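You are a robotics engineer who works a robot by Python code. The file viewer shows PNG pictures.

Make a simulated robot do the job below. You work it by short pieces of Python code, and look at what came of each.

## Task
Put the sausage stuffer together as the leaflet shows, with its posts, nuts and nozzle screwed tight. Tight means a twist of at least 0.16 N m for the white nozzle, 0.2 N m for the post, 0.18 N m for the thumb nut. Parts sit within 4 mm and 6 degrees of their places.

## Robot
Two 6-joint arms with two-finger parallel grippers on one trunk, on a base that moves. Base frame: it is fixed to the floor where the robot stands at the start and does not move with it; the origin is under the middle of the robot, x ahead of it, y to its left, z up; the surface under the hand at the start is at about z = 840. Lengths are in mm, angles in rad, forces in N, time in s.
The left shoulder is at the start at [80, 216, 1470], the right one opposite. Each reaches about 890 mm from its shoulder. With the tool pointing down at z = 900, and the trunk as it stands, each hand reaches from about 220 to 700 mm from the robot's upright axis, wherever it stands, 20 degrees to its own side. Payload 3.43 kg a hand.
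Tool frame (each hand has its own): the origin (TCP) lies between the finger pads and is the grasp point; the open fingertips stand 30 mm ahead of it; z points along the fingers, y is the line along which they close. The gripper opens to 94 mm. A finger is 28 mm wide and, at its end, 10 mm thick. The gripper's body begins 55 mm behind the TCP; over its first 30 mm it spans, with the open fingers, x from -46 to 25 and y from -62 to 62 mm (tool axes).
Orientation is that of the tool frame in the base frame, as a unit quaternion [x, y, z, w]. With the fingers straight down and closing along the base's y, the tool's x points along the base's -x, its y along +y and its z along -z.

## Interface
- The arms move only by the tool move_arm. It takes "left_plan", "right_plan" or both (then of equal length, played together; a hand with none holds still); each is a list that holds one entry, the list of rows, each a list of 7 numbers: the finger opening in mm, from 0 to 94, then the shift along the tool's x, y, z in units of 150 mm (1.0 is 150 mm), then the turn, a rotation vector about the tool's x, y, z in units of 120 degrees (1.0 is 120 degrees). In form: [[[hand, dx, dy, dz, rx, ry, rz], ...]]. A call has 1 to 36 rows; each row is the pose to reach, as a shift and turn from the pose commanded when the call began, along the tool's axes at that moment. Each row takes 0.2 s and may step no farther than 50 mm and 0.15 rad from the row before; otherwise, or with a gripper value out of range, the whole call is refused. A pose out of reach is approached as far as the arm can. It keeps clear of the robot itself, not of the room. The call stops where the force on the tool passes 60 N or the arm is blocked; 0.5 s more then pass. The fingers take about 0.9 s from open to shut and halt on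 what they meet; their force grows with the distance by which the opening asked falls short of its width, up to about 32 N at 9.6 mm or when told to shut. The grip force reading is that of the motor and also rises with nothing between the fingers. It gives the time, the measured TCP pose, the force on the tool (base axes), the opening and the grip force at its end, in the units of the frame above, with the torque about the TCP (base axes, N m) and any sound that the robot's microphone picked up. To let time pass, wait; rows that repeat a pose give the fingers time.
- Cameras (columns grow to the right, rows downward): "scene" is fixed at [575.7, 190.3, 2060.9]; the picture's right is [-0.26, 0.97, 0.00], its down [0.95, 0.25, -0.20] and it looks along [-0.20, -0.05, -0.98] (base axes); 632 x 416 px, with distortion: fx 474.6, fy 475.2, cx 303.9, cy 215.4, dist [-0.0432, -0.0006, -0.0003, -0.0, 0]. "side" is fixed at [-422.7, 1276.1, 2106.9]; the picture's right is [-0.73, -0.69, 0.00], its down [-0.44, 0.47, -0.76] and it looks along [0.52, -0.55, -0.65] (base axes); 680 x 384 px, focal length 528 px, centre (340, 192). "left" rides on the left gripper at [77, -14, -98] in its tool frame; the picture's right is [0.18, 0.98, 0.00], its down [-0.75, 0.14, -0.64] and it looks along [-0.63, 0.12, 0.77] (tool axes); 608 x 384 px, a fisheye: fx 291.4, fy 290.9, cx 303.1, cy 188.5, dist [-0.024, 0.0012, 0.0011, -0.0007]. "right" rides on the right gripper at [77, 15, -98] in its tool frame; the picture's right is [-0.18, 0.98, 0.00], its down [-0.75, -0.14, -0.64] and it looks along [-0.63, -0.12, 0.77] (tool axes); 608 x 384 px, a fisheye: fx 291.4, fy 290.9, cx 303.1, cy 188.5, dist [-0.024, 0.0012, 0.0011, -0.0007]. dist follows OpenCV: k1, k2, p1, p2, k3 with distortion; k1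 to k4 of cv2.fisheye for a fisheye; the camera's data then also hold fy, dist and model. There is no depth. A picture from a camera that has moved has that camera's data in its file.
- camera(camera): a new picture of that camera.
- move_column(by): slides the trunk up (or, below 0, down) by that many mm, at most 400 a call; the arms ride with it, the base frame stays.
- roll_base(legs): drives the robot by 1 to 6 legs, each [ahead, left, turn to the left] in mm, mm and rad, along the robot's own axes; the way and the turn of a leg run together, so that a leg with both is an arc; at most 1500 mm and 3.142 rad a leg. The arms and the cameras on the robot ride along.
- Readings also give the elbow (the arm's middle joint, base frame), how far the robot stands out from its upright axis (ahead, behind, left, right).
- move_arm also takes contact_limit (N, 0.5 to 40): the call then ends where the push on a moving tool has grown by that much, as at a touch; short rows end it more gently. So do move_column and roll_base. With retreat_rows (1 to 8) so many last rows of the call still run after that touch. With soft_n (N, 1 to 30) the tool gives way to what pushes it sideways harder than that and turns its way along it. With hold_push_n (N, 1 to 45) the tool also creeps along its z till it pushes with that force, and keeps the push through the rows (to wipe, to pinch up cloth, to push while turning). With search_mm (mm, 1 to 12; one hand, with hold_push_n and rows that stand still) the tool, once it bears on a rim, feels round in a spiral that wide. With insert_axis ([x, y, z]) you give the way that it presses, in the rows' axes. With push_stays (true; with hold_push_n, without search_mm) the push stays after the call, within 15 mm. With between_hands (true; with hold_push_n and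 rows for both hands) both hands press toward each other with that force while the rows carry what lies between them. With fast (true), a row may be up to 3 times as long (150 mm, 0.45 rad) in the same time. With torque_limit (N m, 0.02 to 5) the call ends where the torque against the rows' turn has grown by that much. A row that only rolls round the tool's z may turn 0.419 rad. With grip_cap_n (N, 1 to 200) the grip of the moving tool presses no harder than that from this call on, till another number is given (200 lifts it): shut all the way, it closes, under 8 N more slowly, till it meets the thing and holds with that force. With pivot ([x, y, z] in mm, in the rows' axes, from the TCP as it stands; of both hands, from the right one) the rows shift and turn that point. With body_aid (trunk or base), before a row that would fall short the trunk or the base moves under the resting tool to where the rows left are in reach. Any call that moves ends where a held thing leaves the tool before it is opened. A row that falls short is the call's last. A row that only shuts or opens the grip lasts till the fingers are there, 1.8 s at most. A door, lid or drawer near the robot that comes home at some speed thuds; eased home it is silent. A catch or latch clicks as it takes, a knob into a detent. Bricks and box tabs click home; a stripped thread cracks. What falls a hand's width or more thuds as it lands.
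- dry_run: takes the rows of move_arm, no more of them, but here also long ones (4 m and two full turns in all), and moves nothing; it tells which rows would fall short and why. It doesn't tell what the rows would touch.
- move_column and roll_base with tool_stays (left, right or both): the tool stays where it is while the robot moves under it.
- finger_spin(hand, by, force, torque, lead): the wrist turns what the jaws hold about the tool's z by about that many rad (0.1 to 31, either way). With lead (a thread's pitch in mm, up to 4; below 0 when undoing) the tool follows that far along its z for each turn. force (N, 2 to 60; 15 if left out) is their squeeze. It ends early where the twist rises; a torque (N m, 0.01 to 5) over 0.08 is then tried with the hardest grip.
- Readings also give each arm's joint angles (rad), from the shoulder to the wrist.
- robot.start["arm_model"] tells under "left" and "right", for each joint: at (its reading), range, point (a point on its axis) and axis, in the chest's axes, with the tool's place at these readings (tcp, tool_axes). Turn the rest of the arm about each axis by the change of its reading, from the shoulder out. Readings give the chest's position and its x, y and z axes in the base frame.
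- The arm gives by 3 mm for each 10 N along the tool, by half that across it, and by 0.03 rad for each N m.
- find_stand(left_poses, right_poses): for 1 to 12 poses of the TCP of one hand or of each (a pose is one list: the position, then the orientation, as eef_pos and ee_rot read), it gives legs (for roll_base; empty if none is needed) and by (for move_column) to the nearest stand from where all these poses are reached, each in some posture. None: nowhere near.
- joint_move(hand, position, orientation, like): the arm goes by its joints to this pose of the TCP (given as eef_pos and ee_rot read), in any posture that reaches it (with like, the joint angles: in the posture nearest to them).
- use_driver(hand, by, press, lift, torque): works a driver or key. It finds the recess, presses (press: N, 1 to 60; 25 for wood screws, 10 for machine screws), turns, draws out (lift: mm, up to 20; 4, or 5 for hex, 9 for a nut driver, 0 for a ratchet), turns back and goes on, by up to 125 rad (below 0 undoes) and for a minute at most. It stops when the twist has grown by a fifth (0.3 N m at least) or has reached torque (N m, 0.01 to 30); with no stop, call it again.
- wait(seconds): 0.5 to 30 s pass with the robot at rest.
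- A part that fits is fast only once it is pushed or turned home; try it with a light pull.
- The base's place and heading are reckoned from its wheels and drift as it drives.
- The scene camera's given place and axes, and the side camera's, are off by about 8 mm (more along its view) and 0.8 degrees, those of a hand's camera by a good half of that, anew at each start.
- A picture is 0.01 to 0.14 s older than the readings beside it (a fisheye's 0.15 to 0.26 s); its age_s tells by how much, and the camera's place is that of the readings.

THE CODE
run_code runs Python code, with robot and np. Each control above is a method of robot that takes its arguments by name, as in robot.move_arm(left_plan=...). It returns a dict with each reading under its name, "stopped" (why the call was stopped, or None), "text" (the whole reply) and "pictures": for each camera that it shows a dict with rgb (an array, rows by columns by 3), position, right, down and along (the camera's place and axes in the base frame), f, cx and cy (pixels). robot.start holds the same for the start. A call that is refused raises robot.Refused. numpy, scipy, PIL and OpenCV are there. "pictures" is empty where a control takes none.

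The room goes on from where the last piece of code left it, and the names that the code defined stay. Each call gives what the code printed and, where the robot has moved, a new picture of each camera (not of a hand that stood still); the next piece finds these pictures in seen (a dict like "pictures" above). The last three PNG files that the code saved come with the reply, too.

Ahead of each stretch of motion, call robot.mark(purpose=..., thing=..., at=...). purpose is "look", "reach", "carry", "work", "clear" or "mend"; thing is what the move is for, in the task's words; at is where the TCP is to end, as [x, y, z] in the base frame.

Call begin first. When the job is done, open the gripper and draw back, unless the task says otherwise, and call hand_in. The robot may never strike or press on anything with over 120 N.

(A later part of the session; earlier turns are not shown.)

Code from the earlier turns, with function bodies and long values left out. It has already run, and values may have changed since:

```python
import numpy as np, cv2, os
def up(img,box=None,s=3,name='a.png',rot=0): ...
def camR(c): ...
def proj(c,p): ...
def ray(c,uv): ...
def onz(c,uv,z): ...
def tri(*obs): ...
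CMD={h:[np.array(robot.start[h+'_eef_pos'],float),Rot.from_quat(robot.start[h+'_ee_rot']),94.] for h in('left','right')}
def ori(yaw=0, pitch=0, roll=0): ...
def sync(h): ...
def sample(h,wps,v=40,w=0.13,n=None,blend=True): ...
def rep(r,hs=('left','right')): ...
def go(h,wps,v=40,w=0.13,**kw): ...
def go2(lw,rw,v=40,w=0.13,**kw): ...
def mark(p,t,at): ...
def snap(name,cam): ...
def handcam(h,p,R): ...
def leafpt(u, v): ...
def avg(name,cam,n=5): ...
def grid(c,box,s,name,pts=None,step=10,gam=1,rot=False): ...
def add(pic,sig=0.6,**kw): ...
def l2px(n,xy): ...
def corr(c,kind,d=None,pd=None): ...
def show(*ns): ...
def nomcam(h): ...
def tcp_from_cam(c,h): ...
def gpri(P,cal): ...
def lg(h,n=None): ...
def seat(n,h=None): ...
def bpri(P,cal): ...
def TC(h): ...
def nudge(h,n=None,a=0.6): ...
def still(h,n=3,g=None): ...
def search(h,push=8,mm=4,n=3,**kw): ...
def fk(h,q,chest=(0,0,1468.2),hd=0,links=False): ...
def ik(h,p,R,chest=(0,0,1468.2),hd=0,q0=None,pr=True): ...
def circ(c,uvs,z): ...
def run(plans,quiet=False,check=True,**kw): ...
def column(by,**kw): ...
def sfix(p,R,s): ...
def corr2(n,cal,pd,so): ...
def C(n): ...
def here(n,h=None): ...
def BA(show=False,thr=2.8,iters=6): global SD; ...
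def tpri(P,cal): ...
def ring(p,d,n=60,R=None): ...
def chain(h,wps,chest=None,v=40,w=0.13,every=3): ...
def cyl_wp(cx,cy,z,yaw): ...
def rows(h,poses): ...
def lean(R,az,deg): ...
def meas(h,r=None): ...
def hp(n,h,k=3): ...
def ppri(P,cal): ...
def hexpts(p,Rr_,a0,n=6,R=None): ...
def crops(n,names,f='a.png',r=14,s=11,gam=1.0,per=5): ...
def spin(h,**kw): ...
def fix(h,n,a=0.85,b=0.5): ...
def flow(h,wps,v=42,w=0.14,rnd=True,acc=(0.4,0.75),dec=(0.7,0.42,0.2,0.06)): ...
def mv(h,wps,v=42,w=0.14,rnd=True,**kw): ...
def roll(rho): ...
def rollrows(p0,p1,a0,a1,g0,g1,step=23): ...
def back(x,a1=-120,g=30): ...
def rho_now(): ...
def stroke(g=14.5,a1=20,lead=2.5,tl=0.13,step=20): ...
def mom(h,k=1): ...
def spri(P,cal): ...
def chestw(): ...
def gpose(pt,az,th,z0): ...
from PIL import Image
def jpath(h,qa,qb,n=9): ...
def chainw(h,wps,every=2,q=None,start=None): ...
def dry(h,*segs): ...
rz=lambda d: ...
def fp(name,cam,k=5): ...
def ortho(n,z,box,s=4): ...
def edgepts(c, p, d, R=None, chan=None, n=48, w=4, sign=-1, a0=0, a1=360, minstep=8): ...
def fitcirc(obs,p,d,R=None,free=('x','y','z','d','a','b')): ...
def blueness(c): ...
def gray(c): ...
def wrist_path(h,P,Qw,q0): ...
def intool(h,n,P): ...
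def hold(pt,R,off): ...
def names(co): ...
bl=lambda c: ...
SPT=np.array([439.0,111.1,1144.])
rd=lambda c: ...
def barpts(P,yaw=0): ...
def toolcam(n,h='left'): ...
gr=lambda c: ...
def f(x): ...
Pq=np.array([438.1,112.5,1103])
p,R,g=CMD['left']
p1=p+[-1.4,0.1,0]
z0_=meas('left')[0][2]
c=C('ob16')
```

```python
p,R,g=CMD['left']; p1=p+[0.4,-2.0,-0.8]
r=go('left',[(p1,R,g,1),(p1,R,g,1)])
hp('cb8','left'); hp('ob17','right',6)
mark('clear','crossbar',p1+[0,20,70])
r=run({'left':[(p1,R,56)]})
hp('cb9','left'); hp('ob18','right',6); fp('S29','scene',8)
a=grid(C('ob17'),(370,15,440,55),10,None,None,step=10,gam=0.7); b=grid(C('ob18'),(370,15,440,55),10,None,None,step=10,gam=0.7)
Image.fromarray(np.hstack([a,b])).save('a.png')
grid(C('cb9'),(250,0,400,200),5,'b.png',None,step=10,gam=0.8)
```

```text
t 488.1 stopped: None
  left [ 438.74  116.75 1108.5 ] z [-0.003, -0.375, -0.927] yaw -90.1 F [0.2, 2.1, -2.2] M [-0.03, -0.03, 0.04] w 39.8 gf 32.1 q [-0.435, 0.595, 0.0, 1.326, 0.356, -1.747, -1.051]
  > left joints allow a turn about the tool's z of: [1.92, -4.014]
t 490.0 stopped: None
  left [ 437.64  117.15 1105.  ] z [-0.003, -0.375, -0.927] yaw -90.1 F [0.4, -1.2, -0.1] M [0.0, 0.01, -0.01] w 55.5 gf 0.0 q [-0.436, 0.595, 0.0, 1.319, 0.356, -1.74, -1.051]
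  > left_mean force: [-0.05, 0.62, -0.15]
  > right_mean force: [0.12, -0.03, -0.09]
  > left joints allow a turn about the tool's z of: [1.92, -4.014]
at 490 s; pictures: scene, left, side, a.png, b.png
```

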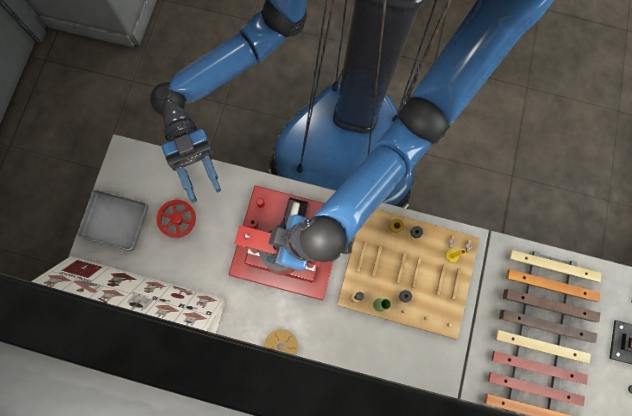

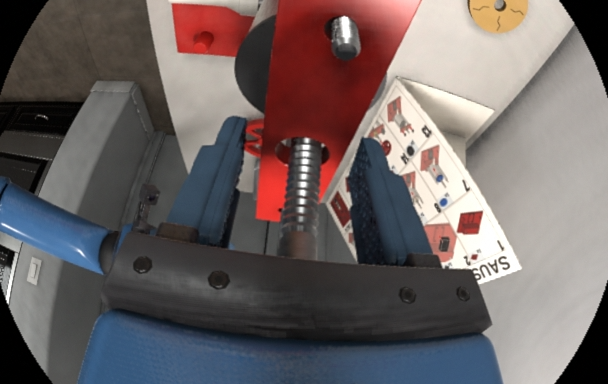

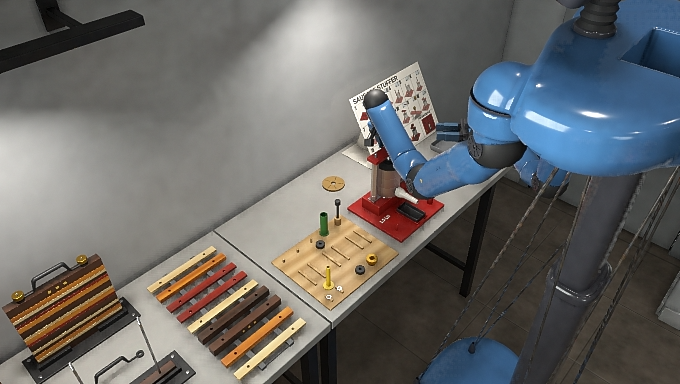

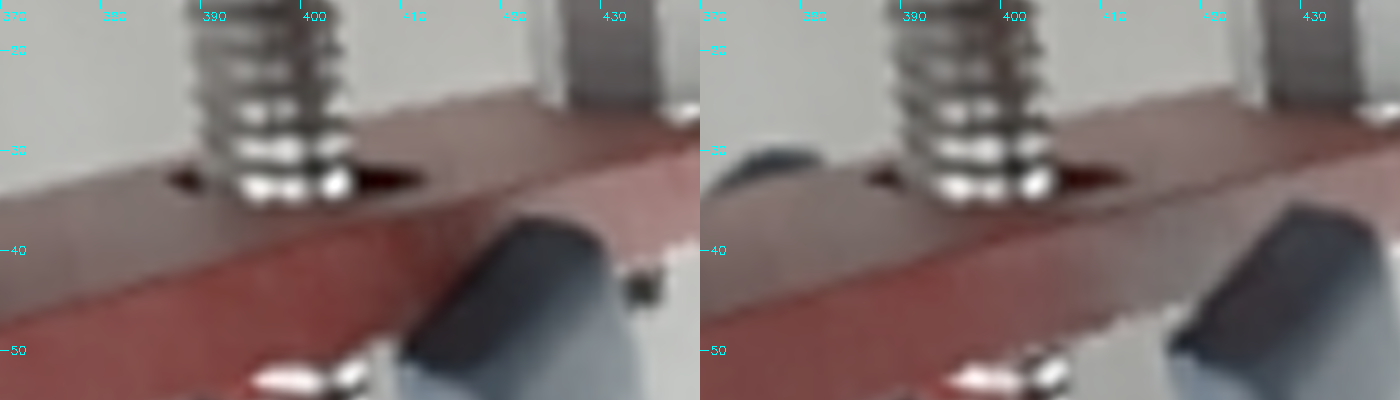

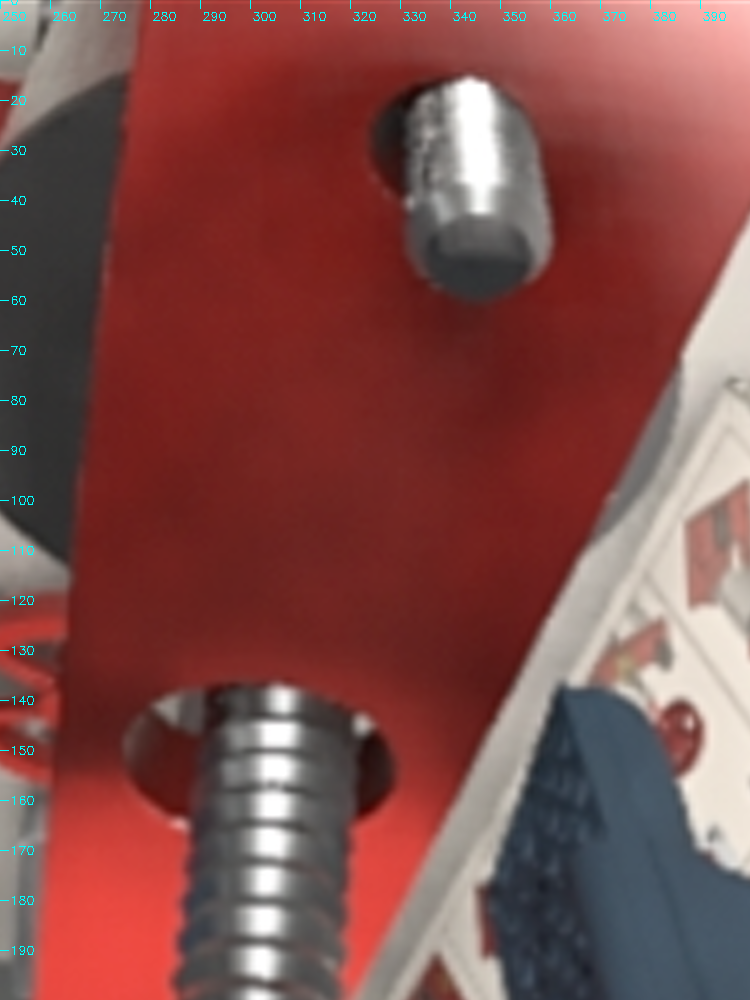

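```python
p,R,g=CMD['left']
RU=ori(-60,22); pgU,_=gpose((281.5,373.2,869.5),-60,22,21); preU=pgU+[-3,5,40]
WL=[(p+[0,14,36],R,56,24),((430,190,1162),ori(-86,25),56,36),((350,310,1050),ori(-70,23),56),(preU,RU,56)]
chainw('left',WL,every=3)
mark('reach','brass bush',pgU)
r=mv('left',WL)
hp('bu1','left'); fp('S30','scene',8); hp('ob19','right',5); lg('left','bu1')
c=C('bu1'); grid(c,(230,30,390,160),7,'a.png',proj(c,np.vstack([ring((281.5,373.2,871.6),36,40),ring((281.5,373.2,871.6),17.5,20)])),step=10,gam=0.8)
c=C('S30'); grid(c,(225,215,330,275),12,'b.png',proj(c,np.vstack([ring(SPT,15,16),barpts((438.05,112.3,1082.5),90)])),step=5)
```

```text
left [ 439.  122. 1115.] q [-0.43  0.6   1.34  0.36 -1.77 -1.05] err 0.0 elbow [ 158.  326. 1224.]
left [ 429.  184. 1155.] q [-0.32  0.53  1.59  0.43 -1.92 -1.01] err 0.0 elbow [ 147.  357. 1207.]
left [ 378.  268. 1089.] q [-0.18  0.25  1.82  0.39 -1.86 -0.99] err 0.0 elbow [  65.  400. 1159.]
left [ 321.  339. 1004.] q [-0.04 -0.02  1.87  0.36 -1.67 -1.05] err 0.0 elbow [ -26.  421. 1139.]
left [280. 380. 937.] q [ 0.08 -0.16  1.81  0.35 -1.49 -1.14] err 0.0 elbow [ -76.  420. 1138.]
left [275. 385. 929.] q [ 0.09 -0.17  1.8   0.35 -1.47 -1.16] err 0.0 elbow [ -81.  419. 1138.]
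t 493.2 stopped: None
  left [274.18 381.51 928.1 ] z [0.193, -0.329, -0.924] yaw -60.2 F [-0.1, -0.5, 0.0] M [0.0, 0.0, 0.01] w 55.5 gf 0.0 q [0.093, -0.171, 0.0, 1.794, 0.358, -1.459, -1.162]
  > left joints allow a turn about the tool's z of: [1.745, -4.014]
read-cmd / cam-cmd [-0.39 -3.51 -0.87] [-0.25 -0.4  -0.18] [ 0.23 -0.74 -1.5 ] [-0.37 -0.54 -0.19]
at 493 s; pictures: scene, left, side, a.png, b.png
```

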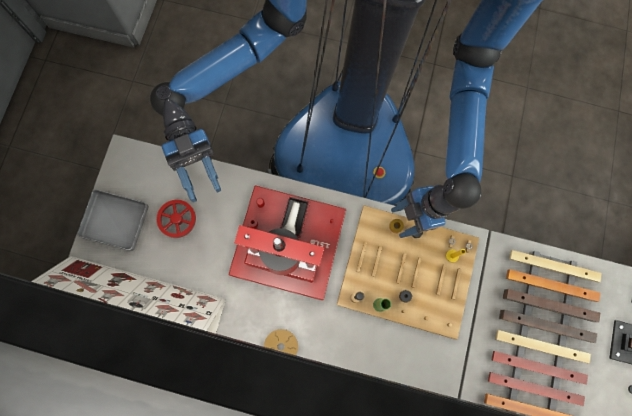

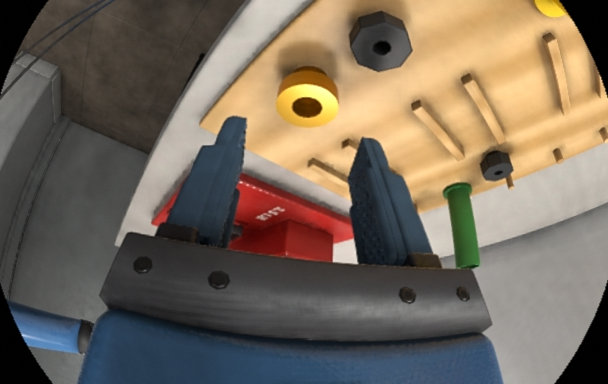

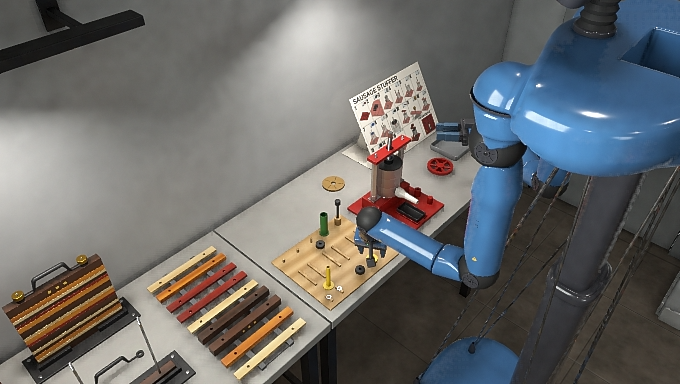

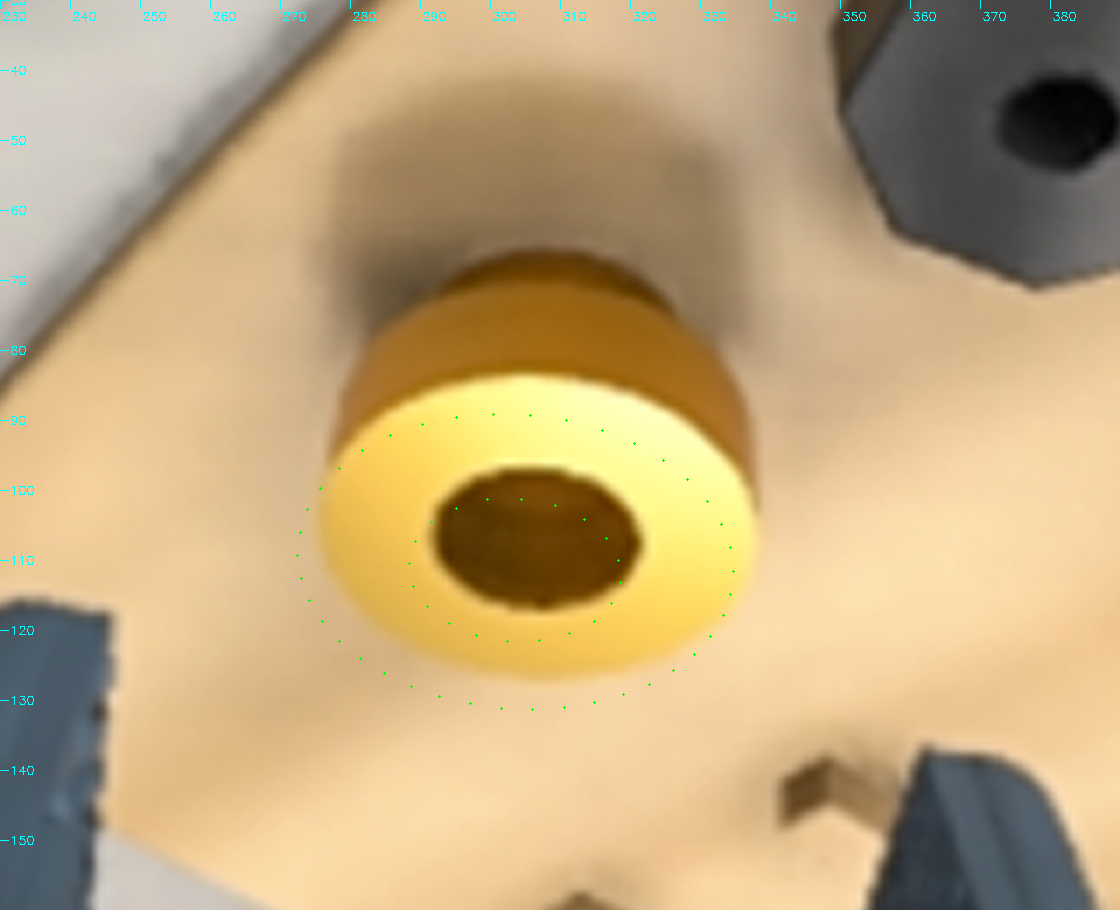

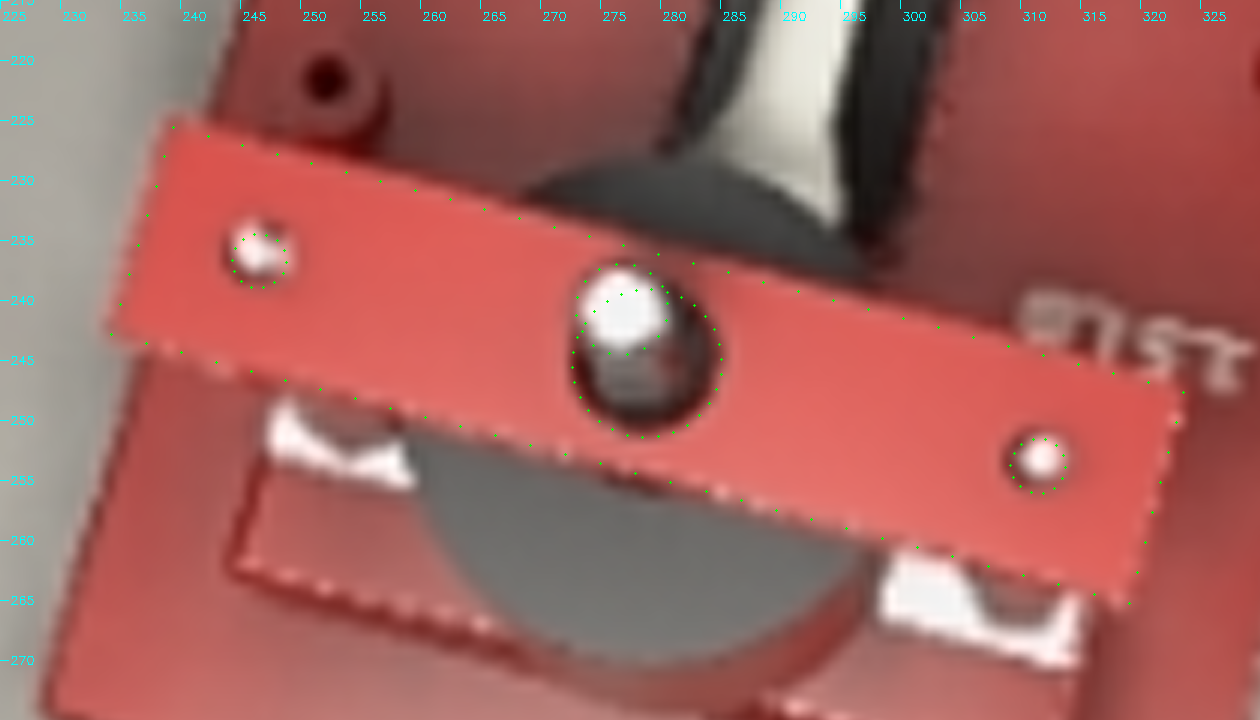

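```python
c=C('bu1'); yel=lambda c:c['rgb'][...,1].astype(float)
uv=edgepts(c,(282,376.5,871.6),17.5,chan=yel(c),w=5,sign=1,n=36)
Pu,Du,_=fitcirc([(c,uv)],(282,376.5,871.6),17.5,free=('x','y','d'))
cs=C('S12'); uvs=edgepts(cs,(281.5,373.2,871.6),36,chan=bl(cs),w=2,sign=1,minstep=3)
fitcirc([(cs,uvs)],(281.5,373.2,871.6),36,free=('x','y','d'))
pc_,Rc_=here('bu1'); rel=Pu-pc_; print('bush rel. to TCP',rel)
pm,_=meas('left'); Pu_=np.r_[(pm+rel)[:2]*0.5+0.5*np.array([281.5,373.2]),871.6]; print(pm+rel)
nudge('left',None,0.5)
az=np.radians(-60); pgU=np.array([Pu_[0]-2.3*np.cos(az),Pu_[1]-2.3*np.sin(az),896.5])
r=mv('left',[(pgU,RU,50)],v=18)
hp('bu2','left'); lg('left','bu2'); tc=toolcam('bu2'); Rd=RU.inv()
P_=Rd.apply(Pu_-pgU); uv=edgepts(tc,P_,17.5,R=Rd,chan=yel(tc),w=6,sign=1,n=36)
Pt,_,_=fitcirc([(tc,uv)],P_,17.5,R=Rd,free=('x','y','z')); print('planned',P_,'seen',Pt,RU.apply(Pt-P_))
grid(tc,(220,70,390,210),7,'a.png',proj(tc,np.vstack([ring(P_,36,40,Rd),ring(P_,17.5,20,Rd)])),step=10,gam=0.8)
```

```text
{'x': 280.38, 'y': 377.37, 'z': 871.6, 'd': 16.96, 'a': 0.0, 'b': 0.0} rms 0.14 n 36
{'x': 282.78, 'y': 371.76, 'z': 871.6, 'd': 37.82, 'a': 0.0, 'b': 0.0} rms 0.16 n 48
bush rel. to TCP [  5.58  -6.91 -55.87]
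[279.77 374.6  872.23]
t 494.8 stopped: None
  left [279.7  373.92 895.9 ] z [0.194, -0.322, -0.927] yaw -59.7 F [0.4, 0.3, 0.0] M [0.02, 0.0, -0.01] w 51.0 gf 0.0 q [0.059, -0.152, 0.0, 1.674, 0.351, -1.354, -1.157]
  > left joints allow a turn about the tool's z of: [1.745, -4.014]
read-cmd / cam-cmd [ 0.21 -1.97 -0.6 ] [ 0.12 -0.3   0.26] [-1.   -0.35 -1.53] [ 0.05 -0.31  0.15]
{'x': 4.89, 'y': 2.11, 'z': 25.38, 'd': 17.5, 'a': 0.0, 'b': 0.0} rms 0.09 n 36
planned [ 7.2  -0.   23.95] seen [ 4.89  2.11 25.38] [ 3.17 -1.26 -0.47]
at 495 s; pictures: scene, left, side, a.png
```

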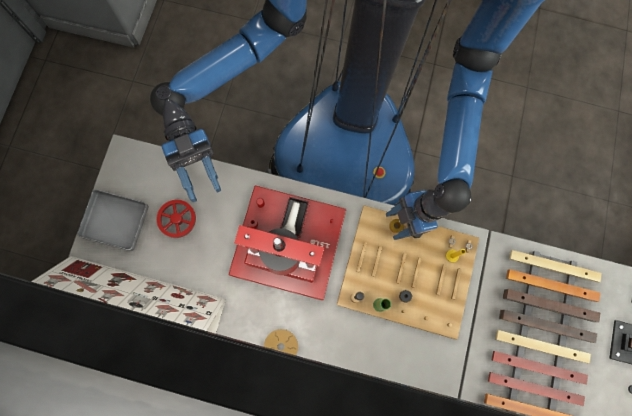

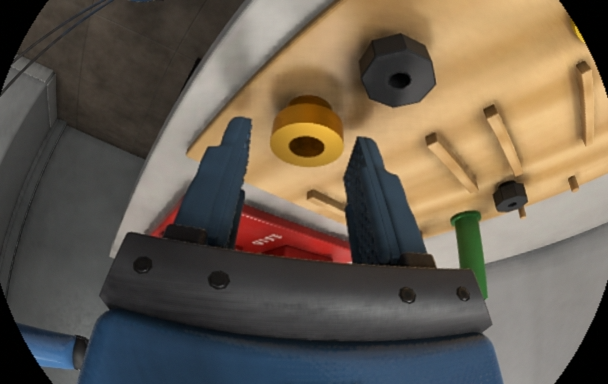

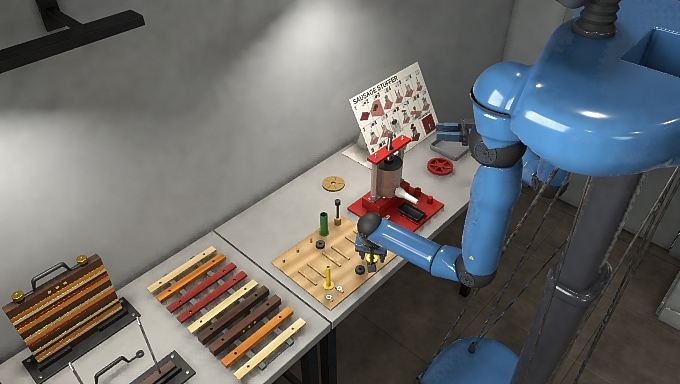

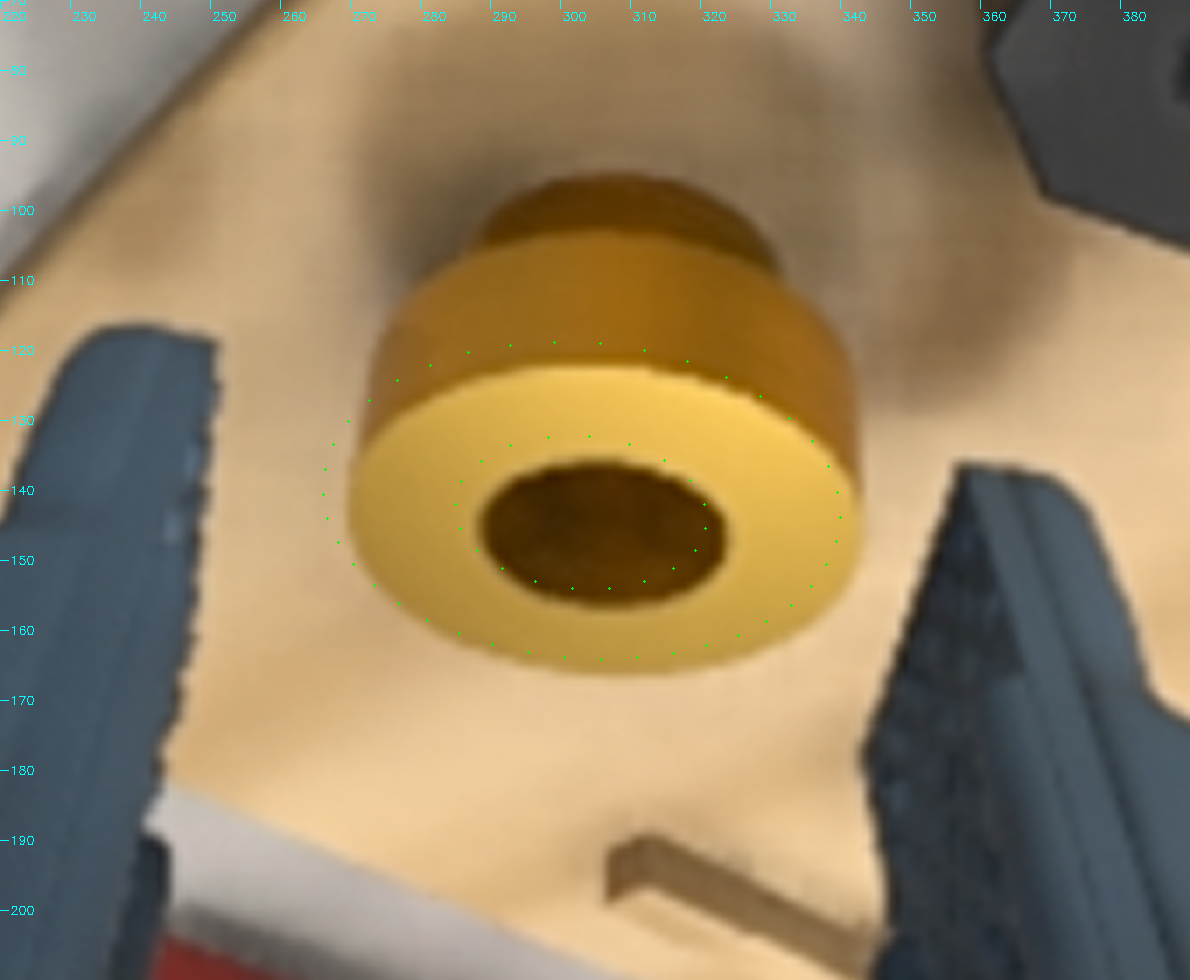

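```python
p,R,g=CMD['left']; p1=p+[2.4,-0.9,-0.3]
run({'left':[(p1,R,46),(p1,R,44),(p1,R,22),(p1,R,22),(p1,R,22),(p1,R,22)]})
hp('bu3','left'); tc=toolcam('bu3')
uv=edgepts(tc,P_,17.5,R=Rd,chan=yel(tc),w=6,sign=1,n=36)
Pt,_,_=fitcirc([(tc,uv)],P_,17.5,R=Rd,free=('x','y','z'))
OFFU=Pt+Rd.apply([0,0,-26]); print(OFFU)
grid(tc,(220,70,390,210),7,'a.png',proj(tc,np.vstack([ring(Pt,36,40,Rd),ring(Pt,17.5,20,Rd),ring(Pt+Rd.apply([0,0,-10]),36,40,Rd),ring(OFFU,24,30,Rd)])),step=10,gam=0.8)
WU=[(p1+[0,0,28],R,None,22),hold((320,360,950),RU,OFFU),hold((430,300,1070),ori(-55,26),OFFU),hold((455,190,1160),ori(-58,25),OFFU),hold(SPT+[-0.5,0.8,10],RU,OFFU)+(None,24)]
chainw('left',WU,every=3); dry('left',WU);
```

```text
t 496.4 stopped: None
  left [280.4  374.12 895.1 ] z [0.191, -0.322, -0.927] yaw -59.9 F [-0.2, -0.2, -0.8] M [0.0, 0.06, 0.02] w 34.4 gf 32.3 q [0.054, -0.143, 0.0, 1.665, 0.349, -1.351, -1.152]
  > left_mean force: [-0.04, 0.0, 0.24]
  > right_mean force: [-0.13, -0.03, 0.19]
  > left joints allow a turn about the tool's z of: [1.745, -4.014]
{'x': 7.0, 'y': 0.06, 'z': 23.56, 'd': 17.5, 'a': 0.0, 'b': 0.0} rms 0.13 n 36
[16.74  0.06 47.67]
left [282. 375. 905.] q [ 0.06 -0.15  1.7   0.35 -1.39 -1.15] err 0.0 elbow [ -73.  421. 1138.]
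left [316. 362. 991.] q [ 0.01 -0.05  1.88  0.34 -1.63 -1.02] err 0.0 elbow [ -39.  422. 1138.]
left [ 391.  324. 1080.] q [-0.07  0.18  1.87  0.35 -1.77 -0.81] err 0.0 elbow [  46.  415. 1152.]
left [ 438.  254. 1162.] q [-0.22  0.42  1.8   0.32 -1.87 -0.63] err 0.0 elbow [ 119.  385. 1185.]
left [ 448.  169. 1208.] q [-0.38  0.58  1.7   0.26 -1.92 -0.51] err 0.0 elbow [ 156.  338. 1219.]
left [ 438.  120. 1205.] q [-0.48  0.62  1.62  0.22 -1.9  -0.46] err 0.0 elbow [ 157.  312. 1228.]
left [ 437.  114. 1204.] q [-0.5   0.62  1.6   0.21 -1.89 -0.46] err 0.0 elbow [ 157.  309. 1229.]
every row is in reach
at 496 s; pictures: scene, left, side, a.png
```

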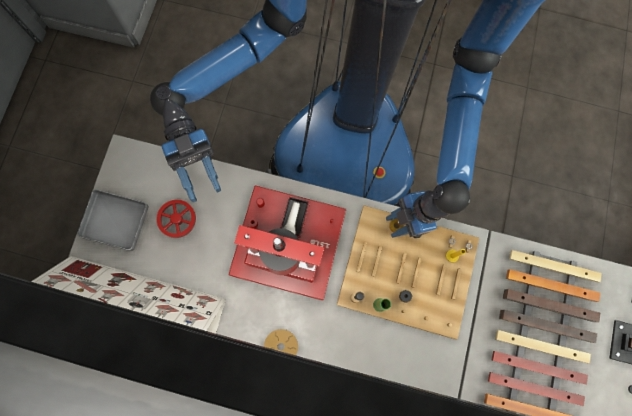

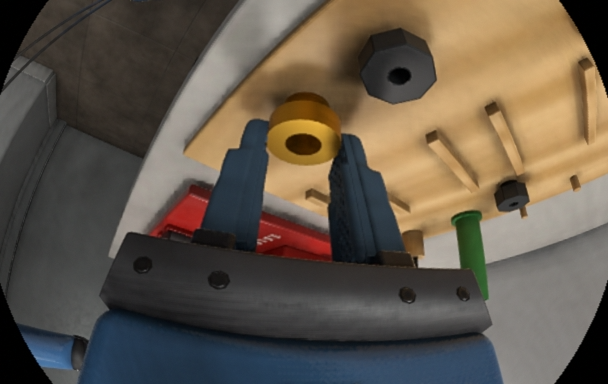

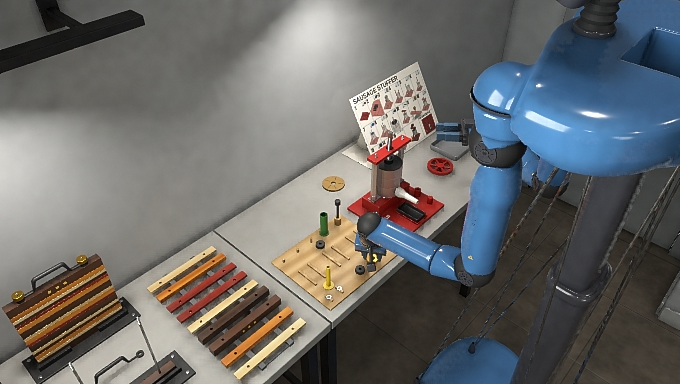

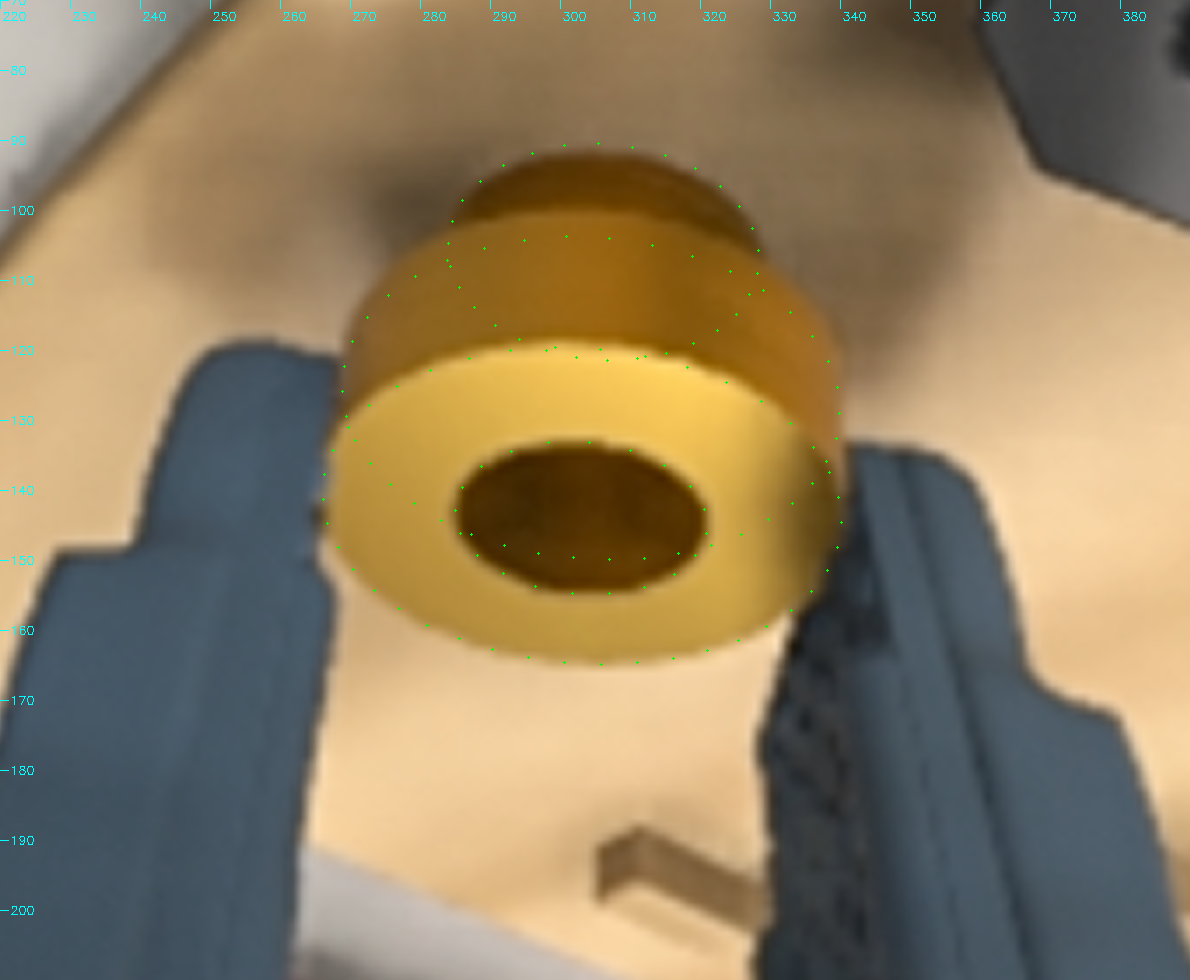

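```python
mark('carry','brass bush',hold((438.4,111.9,1068.5),RU,OFFU)[0])
r=mv('left',WU,v=38)
hp('bu4','left'); hp('ob20','right',6); lg('left','bu4')
Pq=SPT+[0,0,10]
c=C('ob20'); grid(c,(370,75,440,135),14,'a.png',proj(c,np.vstack([ring(SPT,16,24),ring(Pq,24,30),ring(Pq,17.5,24)])),step=10,gam=0.7)
c=C('bu4'); grid(c,(240,20,380,180),6,'b.png',proj(c,np.vstack([ring(SPT,16,24),ring(SPT-[0,0,40],16,24),ring(Pq+[0,0,26],17.5,24),ring(Pq,24,30)])),step=20,gam=0.7)
```

```text
t 500.6 stopped: None
  left [ 437.34  114.95 1203.9 ] z [0.185, -0.328, -0.926] yaw -60.0 F [-0.3, 1.0, -1.6] M [-0.02, 0.03, -0.01] w 34.4 gf 32.7 q [-0.49, 0.621, 0.0, 1.606, 0.215, -1.89, -0.459]
  > left joints allow a turn about the tool's z of: [2.443, -3.316]
read-cmd / cam-cmd [ 0.06  1.05 -0.57] [-0.24  0.17  0.04] [ 0.53  1.8  -1.68] [-0.13  0.07  0.08]
at 501 s; pictures: scene, left, side, a.png, b.png
```

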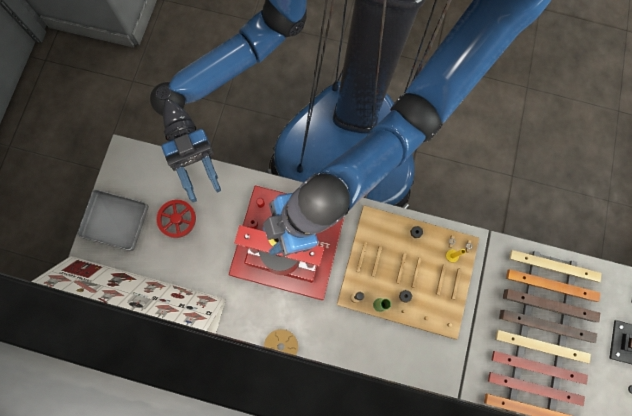

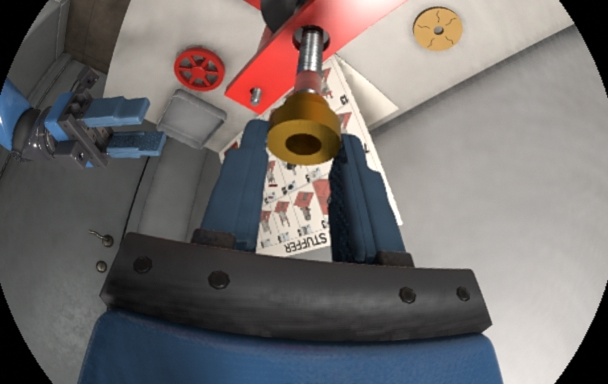

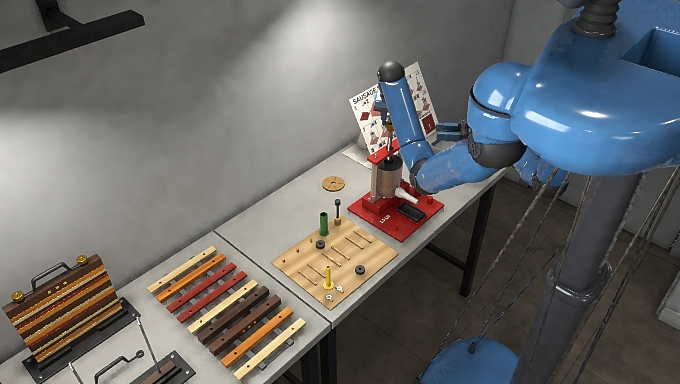

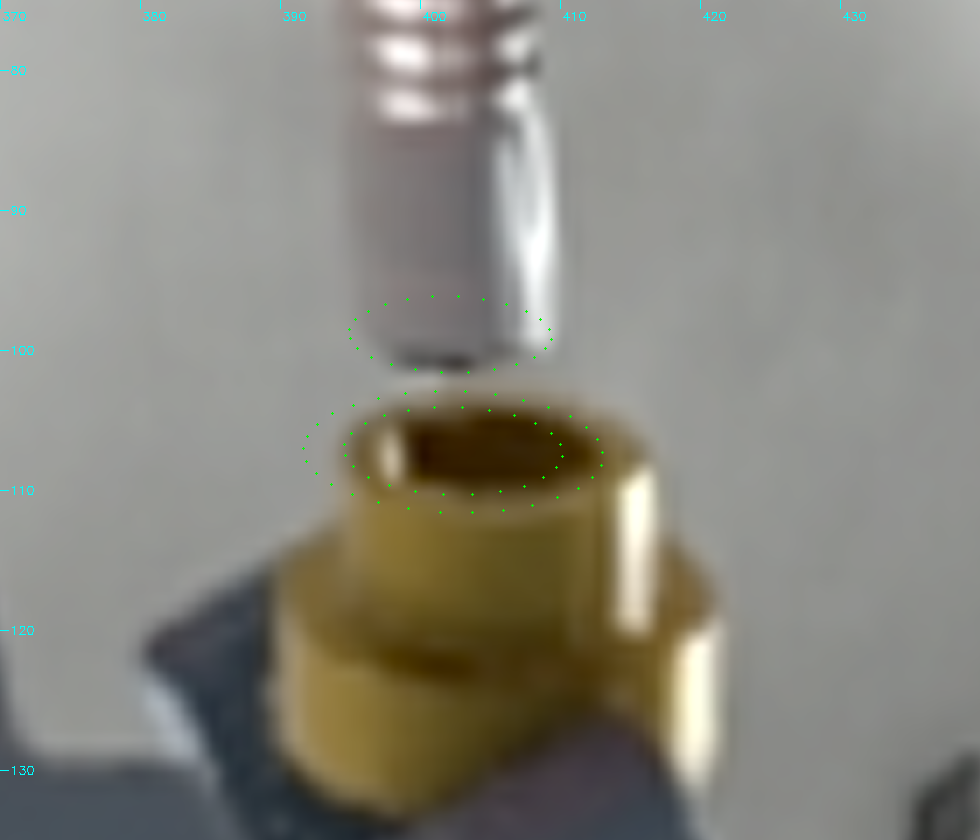

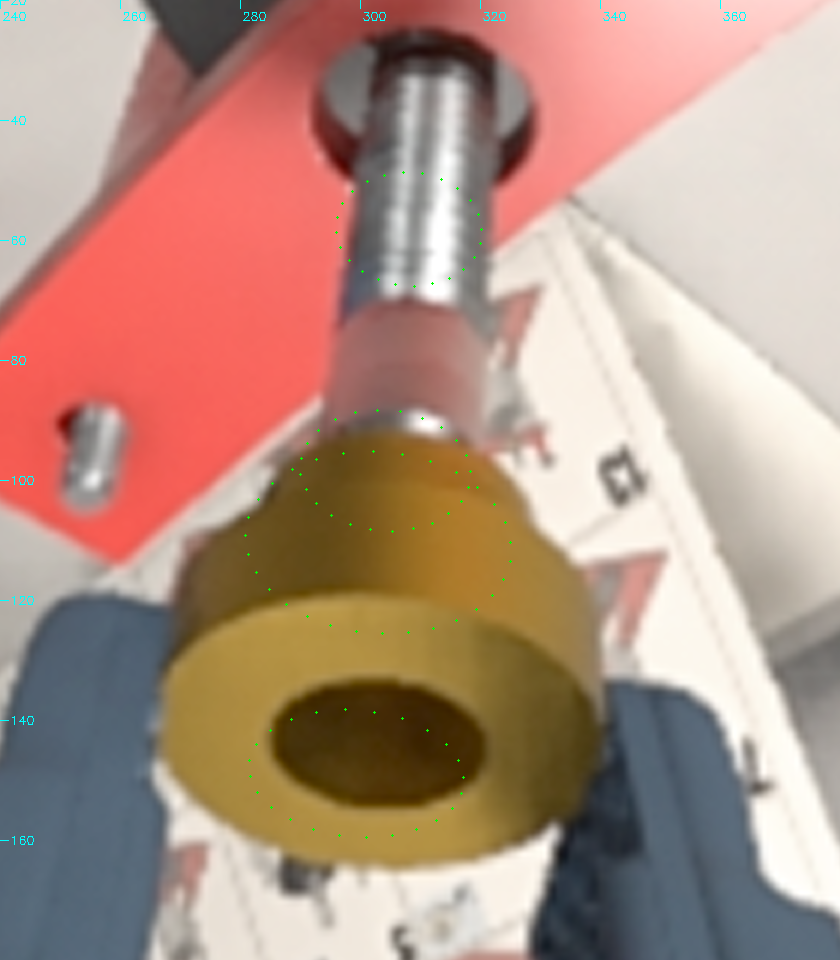

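```python
p,R,g=CMD['left']; p1=p+[1.4,-2.4,0]; z0_=meas('left')[0][2]
r=go('left',[(p1+[0,0,-3],R,g,2.5),(p1+[0,0,-18],R,g,4),(p1+[-0.9,0.7,-62],R,g,8),(p1+[-0.9,0.7,-90],R,g,3.5)],contact_limit=4)
print('went down',z0_-meas('left')[0][2])
hp('bu5','left'); hp('ob21','right',6); lg('left','bu5')
c=C('ob21'); grid(c,(360,5,450,105),10,'a.png',None,step=10,gam=0.7)
c=C('bu5'); grid(c,(240,60,380,200),6,'b.png',None,step=20,gam=0.7)
```

```text
t 505.1 stopped: stopped in row 17 (left hand): the force on the tool changed by as much as was asked; the commanded pose now lies on the row's line, as far along as the tool got
  left [ 438.15  111.55 1130.4 ] z [0.185, -0.328, -0.926] yaw -60.0 F [0.3, -0.8, -1.8] M [-0.01, 0.0, 0.04] w 33.0 gf 32.3 q [-0.494, 0.538, 0.0, 1.506, 0.204, -1.709, -0.496]
  > left joints allow a turn about the tool's z of: [2.443, -3.491]
  > stopped in row 17 (left hand): the force on the tool changed by as much as was asked; the commanded pose now lies on the row's line, as far along as the tool got
went down 73.5
read-cmd / cam-cmd [0. 0. 0.] [0. 0. 0.] [ 1.41 -1.06 -0.53] [ 0.07 -0.19 -0.01]
at 505 s; pictures: scene, left, side, a.png, b.png
```

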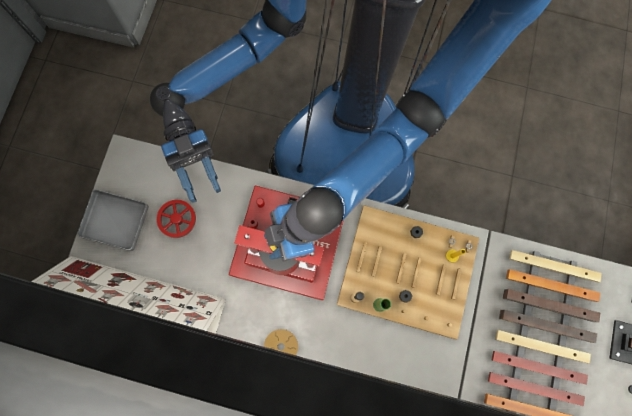

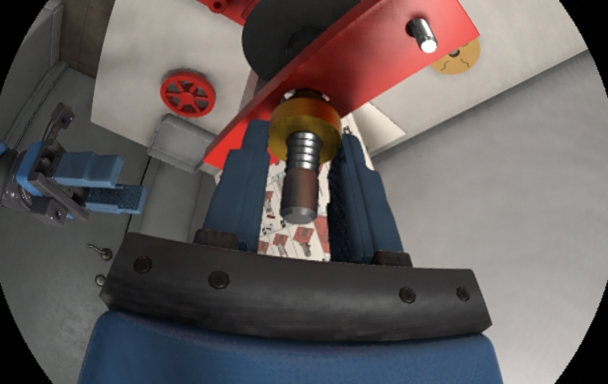

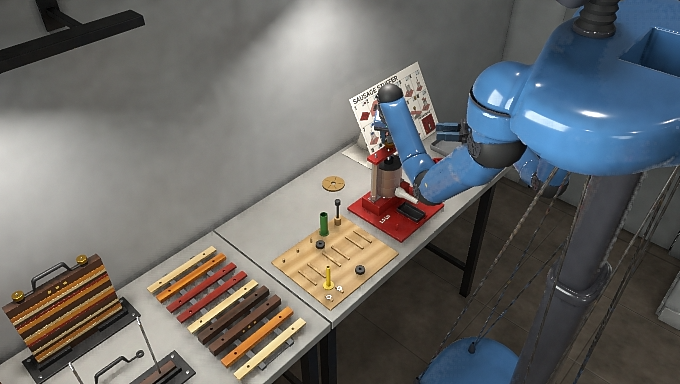

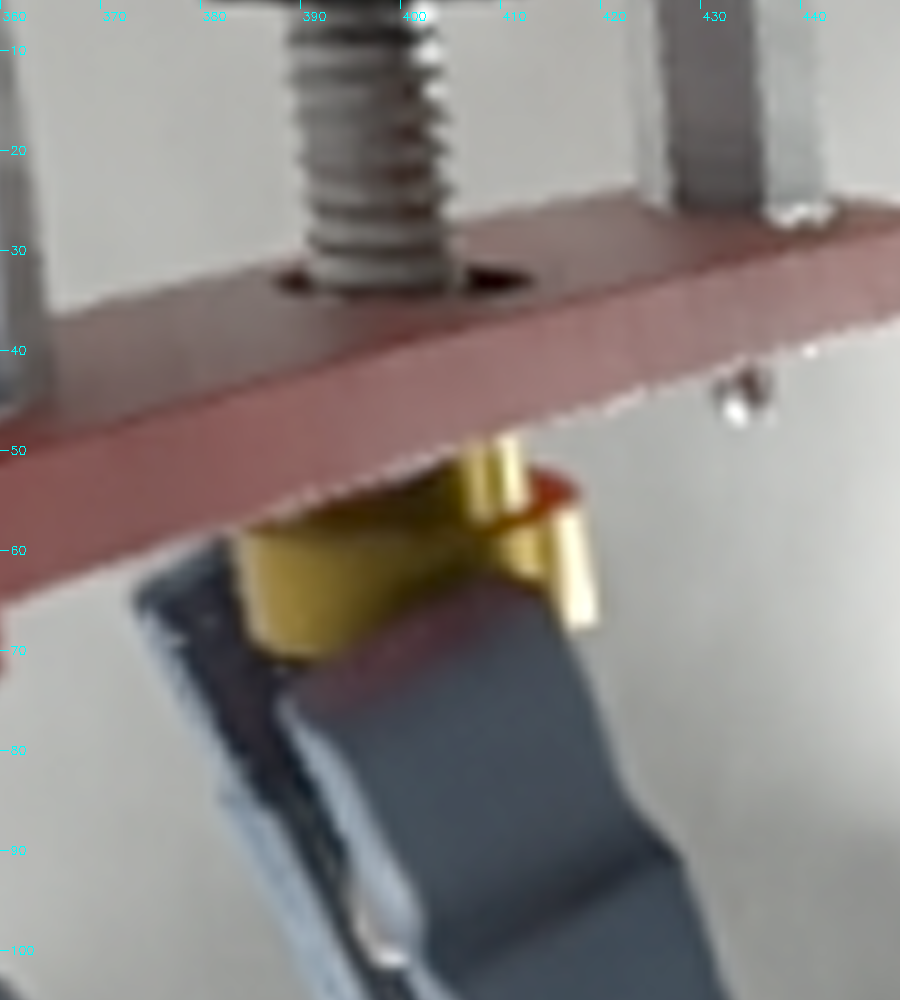

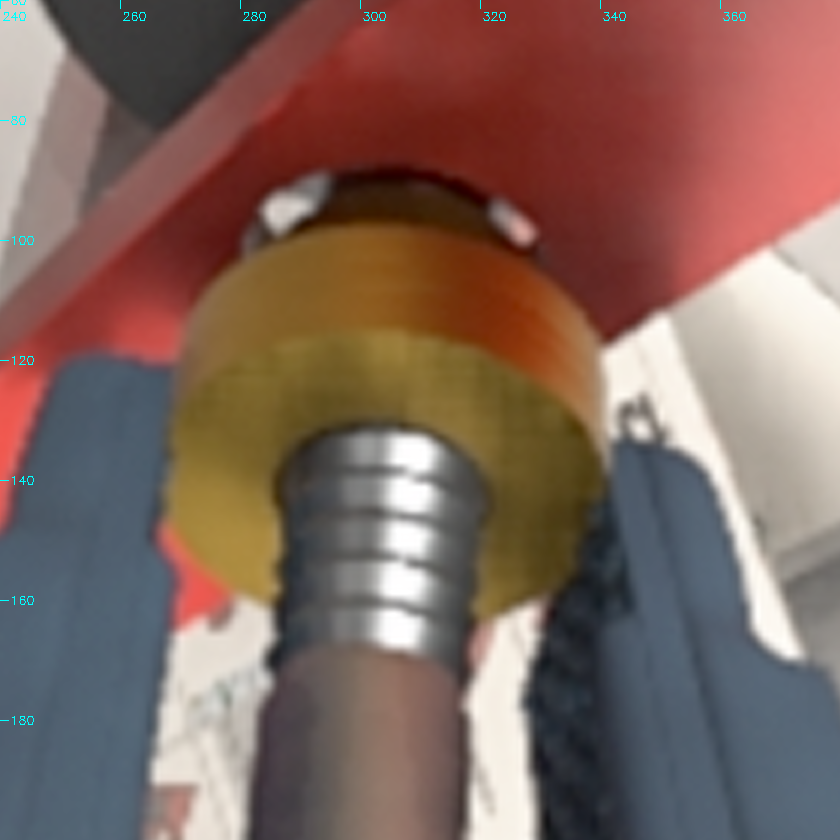

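```python
p,R,g=CMD['left']; p1=p+[-1.3,0.1,0]; z0_=meas('left')[0][2]
r=go('left',[(p1+[0,0,0.8],R,g,1),(p1+[0,0,-4],R,g,1.6),(p1+[0,0,-17],R,g,3)],contact_limit=5)
print('went down',z0_-meas('left')[0][2])
hp('bu6','left'); hp('ob22','right',6); lg('left','bu6')
c=C('ob22'); grid(c,(360,5,450,105),10,'a.png',None,step=10,gam=0.7)
c=C('bu6'); grid(c,(240,60,380,200),6,'b.png',None,step=20,gam=0.7)
```

```text
t 506.8 stopped: stopped in row 6 (left hand): the force on the tool changed by as much as was asked; the commanded pose now lies on the row's line, as far along as the tool got
  left [ 437.55  111.85 1130.8 ] z [0.185, -0.328, -0.926] yaw -60.0 F [0.7, 0.8, 0.8] M [-0.01, -0.01, -0.04] w 33.0 gf 31.9 q [-0.496, 0.536, 0.0, 1.506, 0.206, -1.709, -0.494]
  > left joints allow a turn about the tool's z of: [2.443, -3.491]
  > stopped in row 6 (left hand): the force on the tool changed by as much as was asked; the commanded pose now lies on the row's line, as far along as the tool got
went down -0.3999999999998636
read-cmd / cam-cmd [0. 0. 0.] [0. 0. 0.] [ 0.87 -0.19 -1.12] [ 0.05 -0.09 -0.03]
at 507 s; pictures: scene, side, a.png, b.png
```

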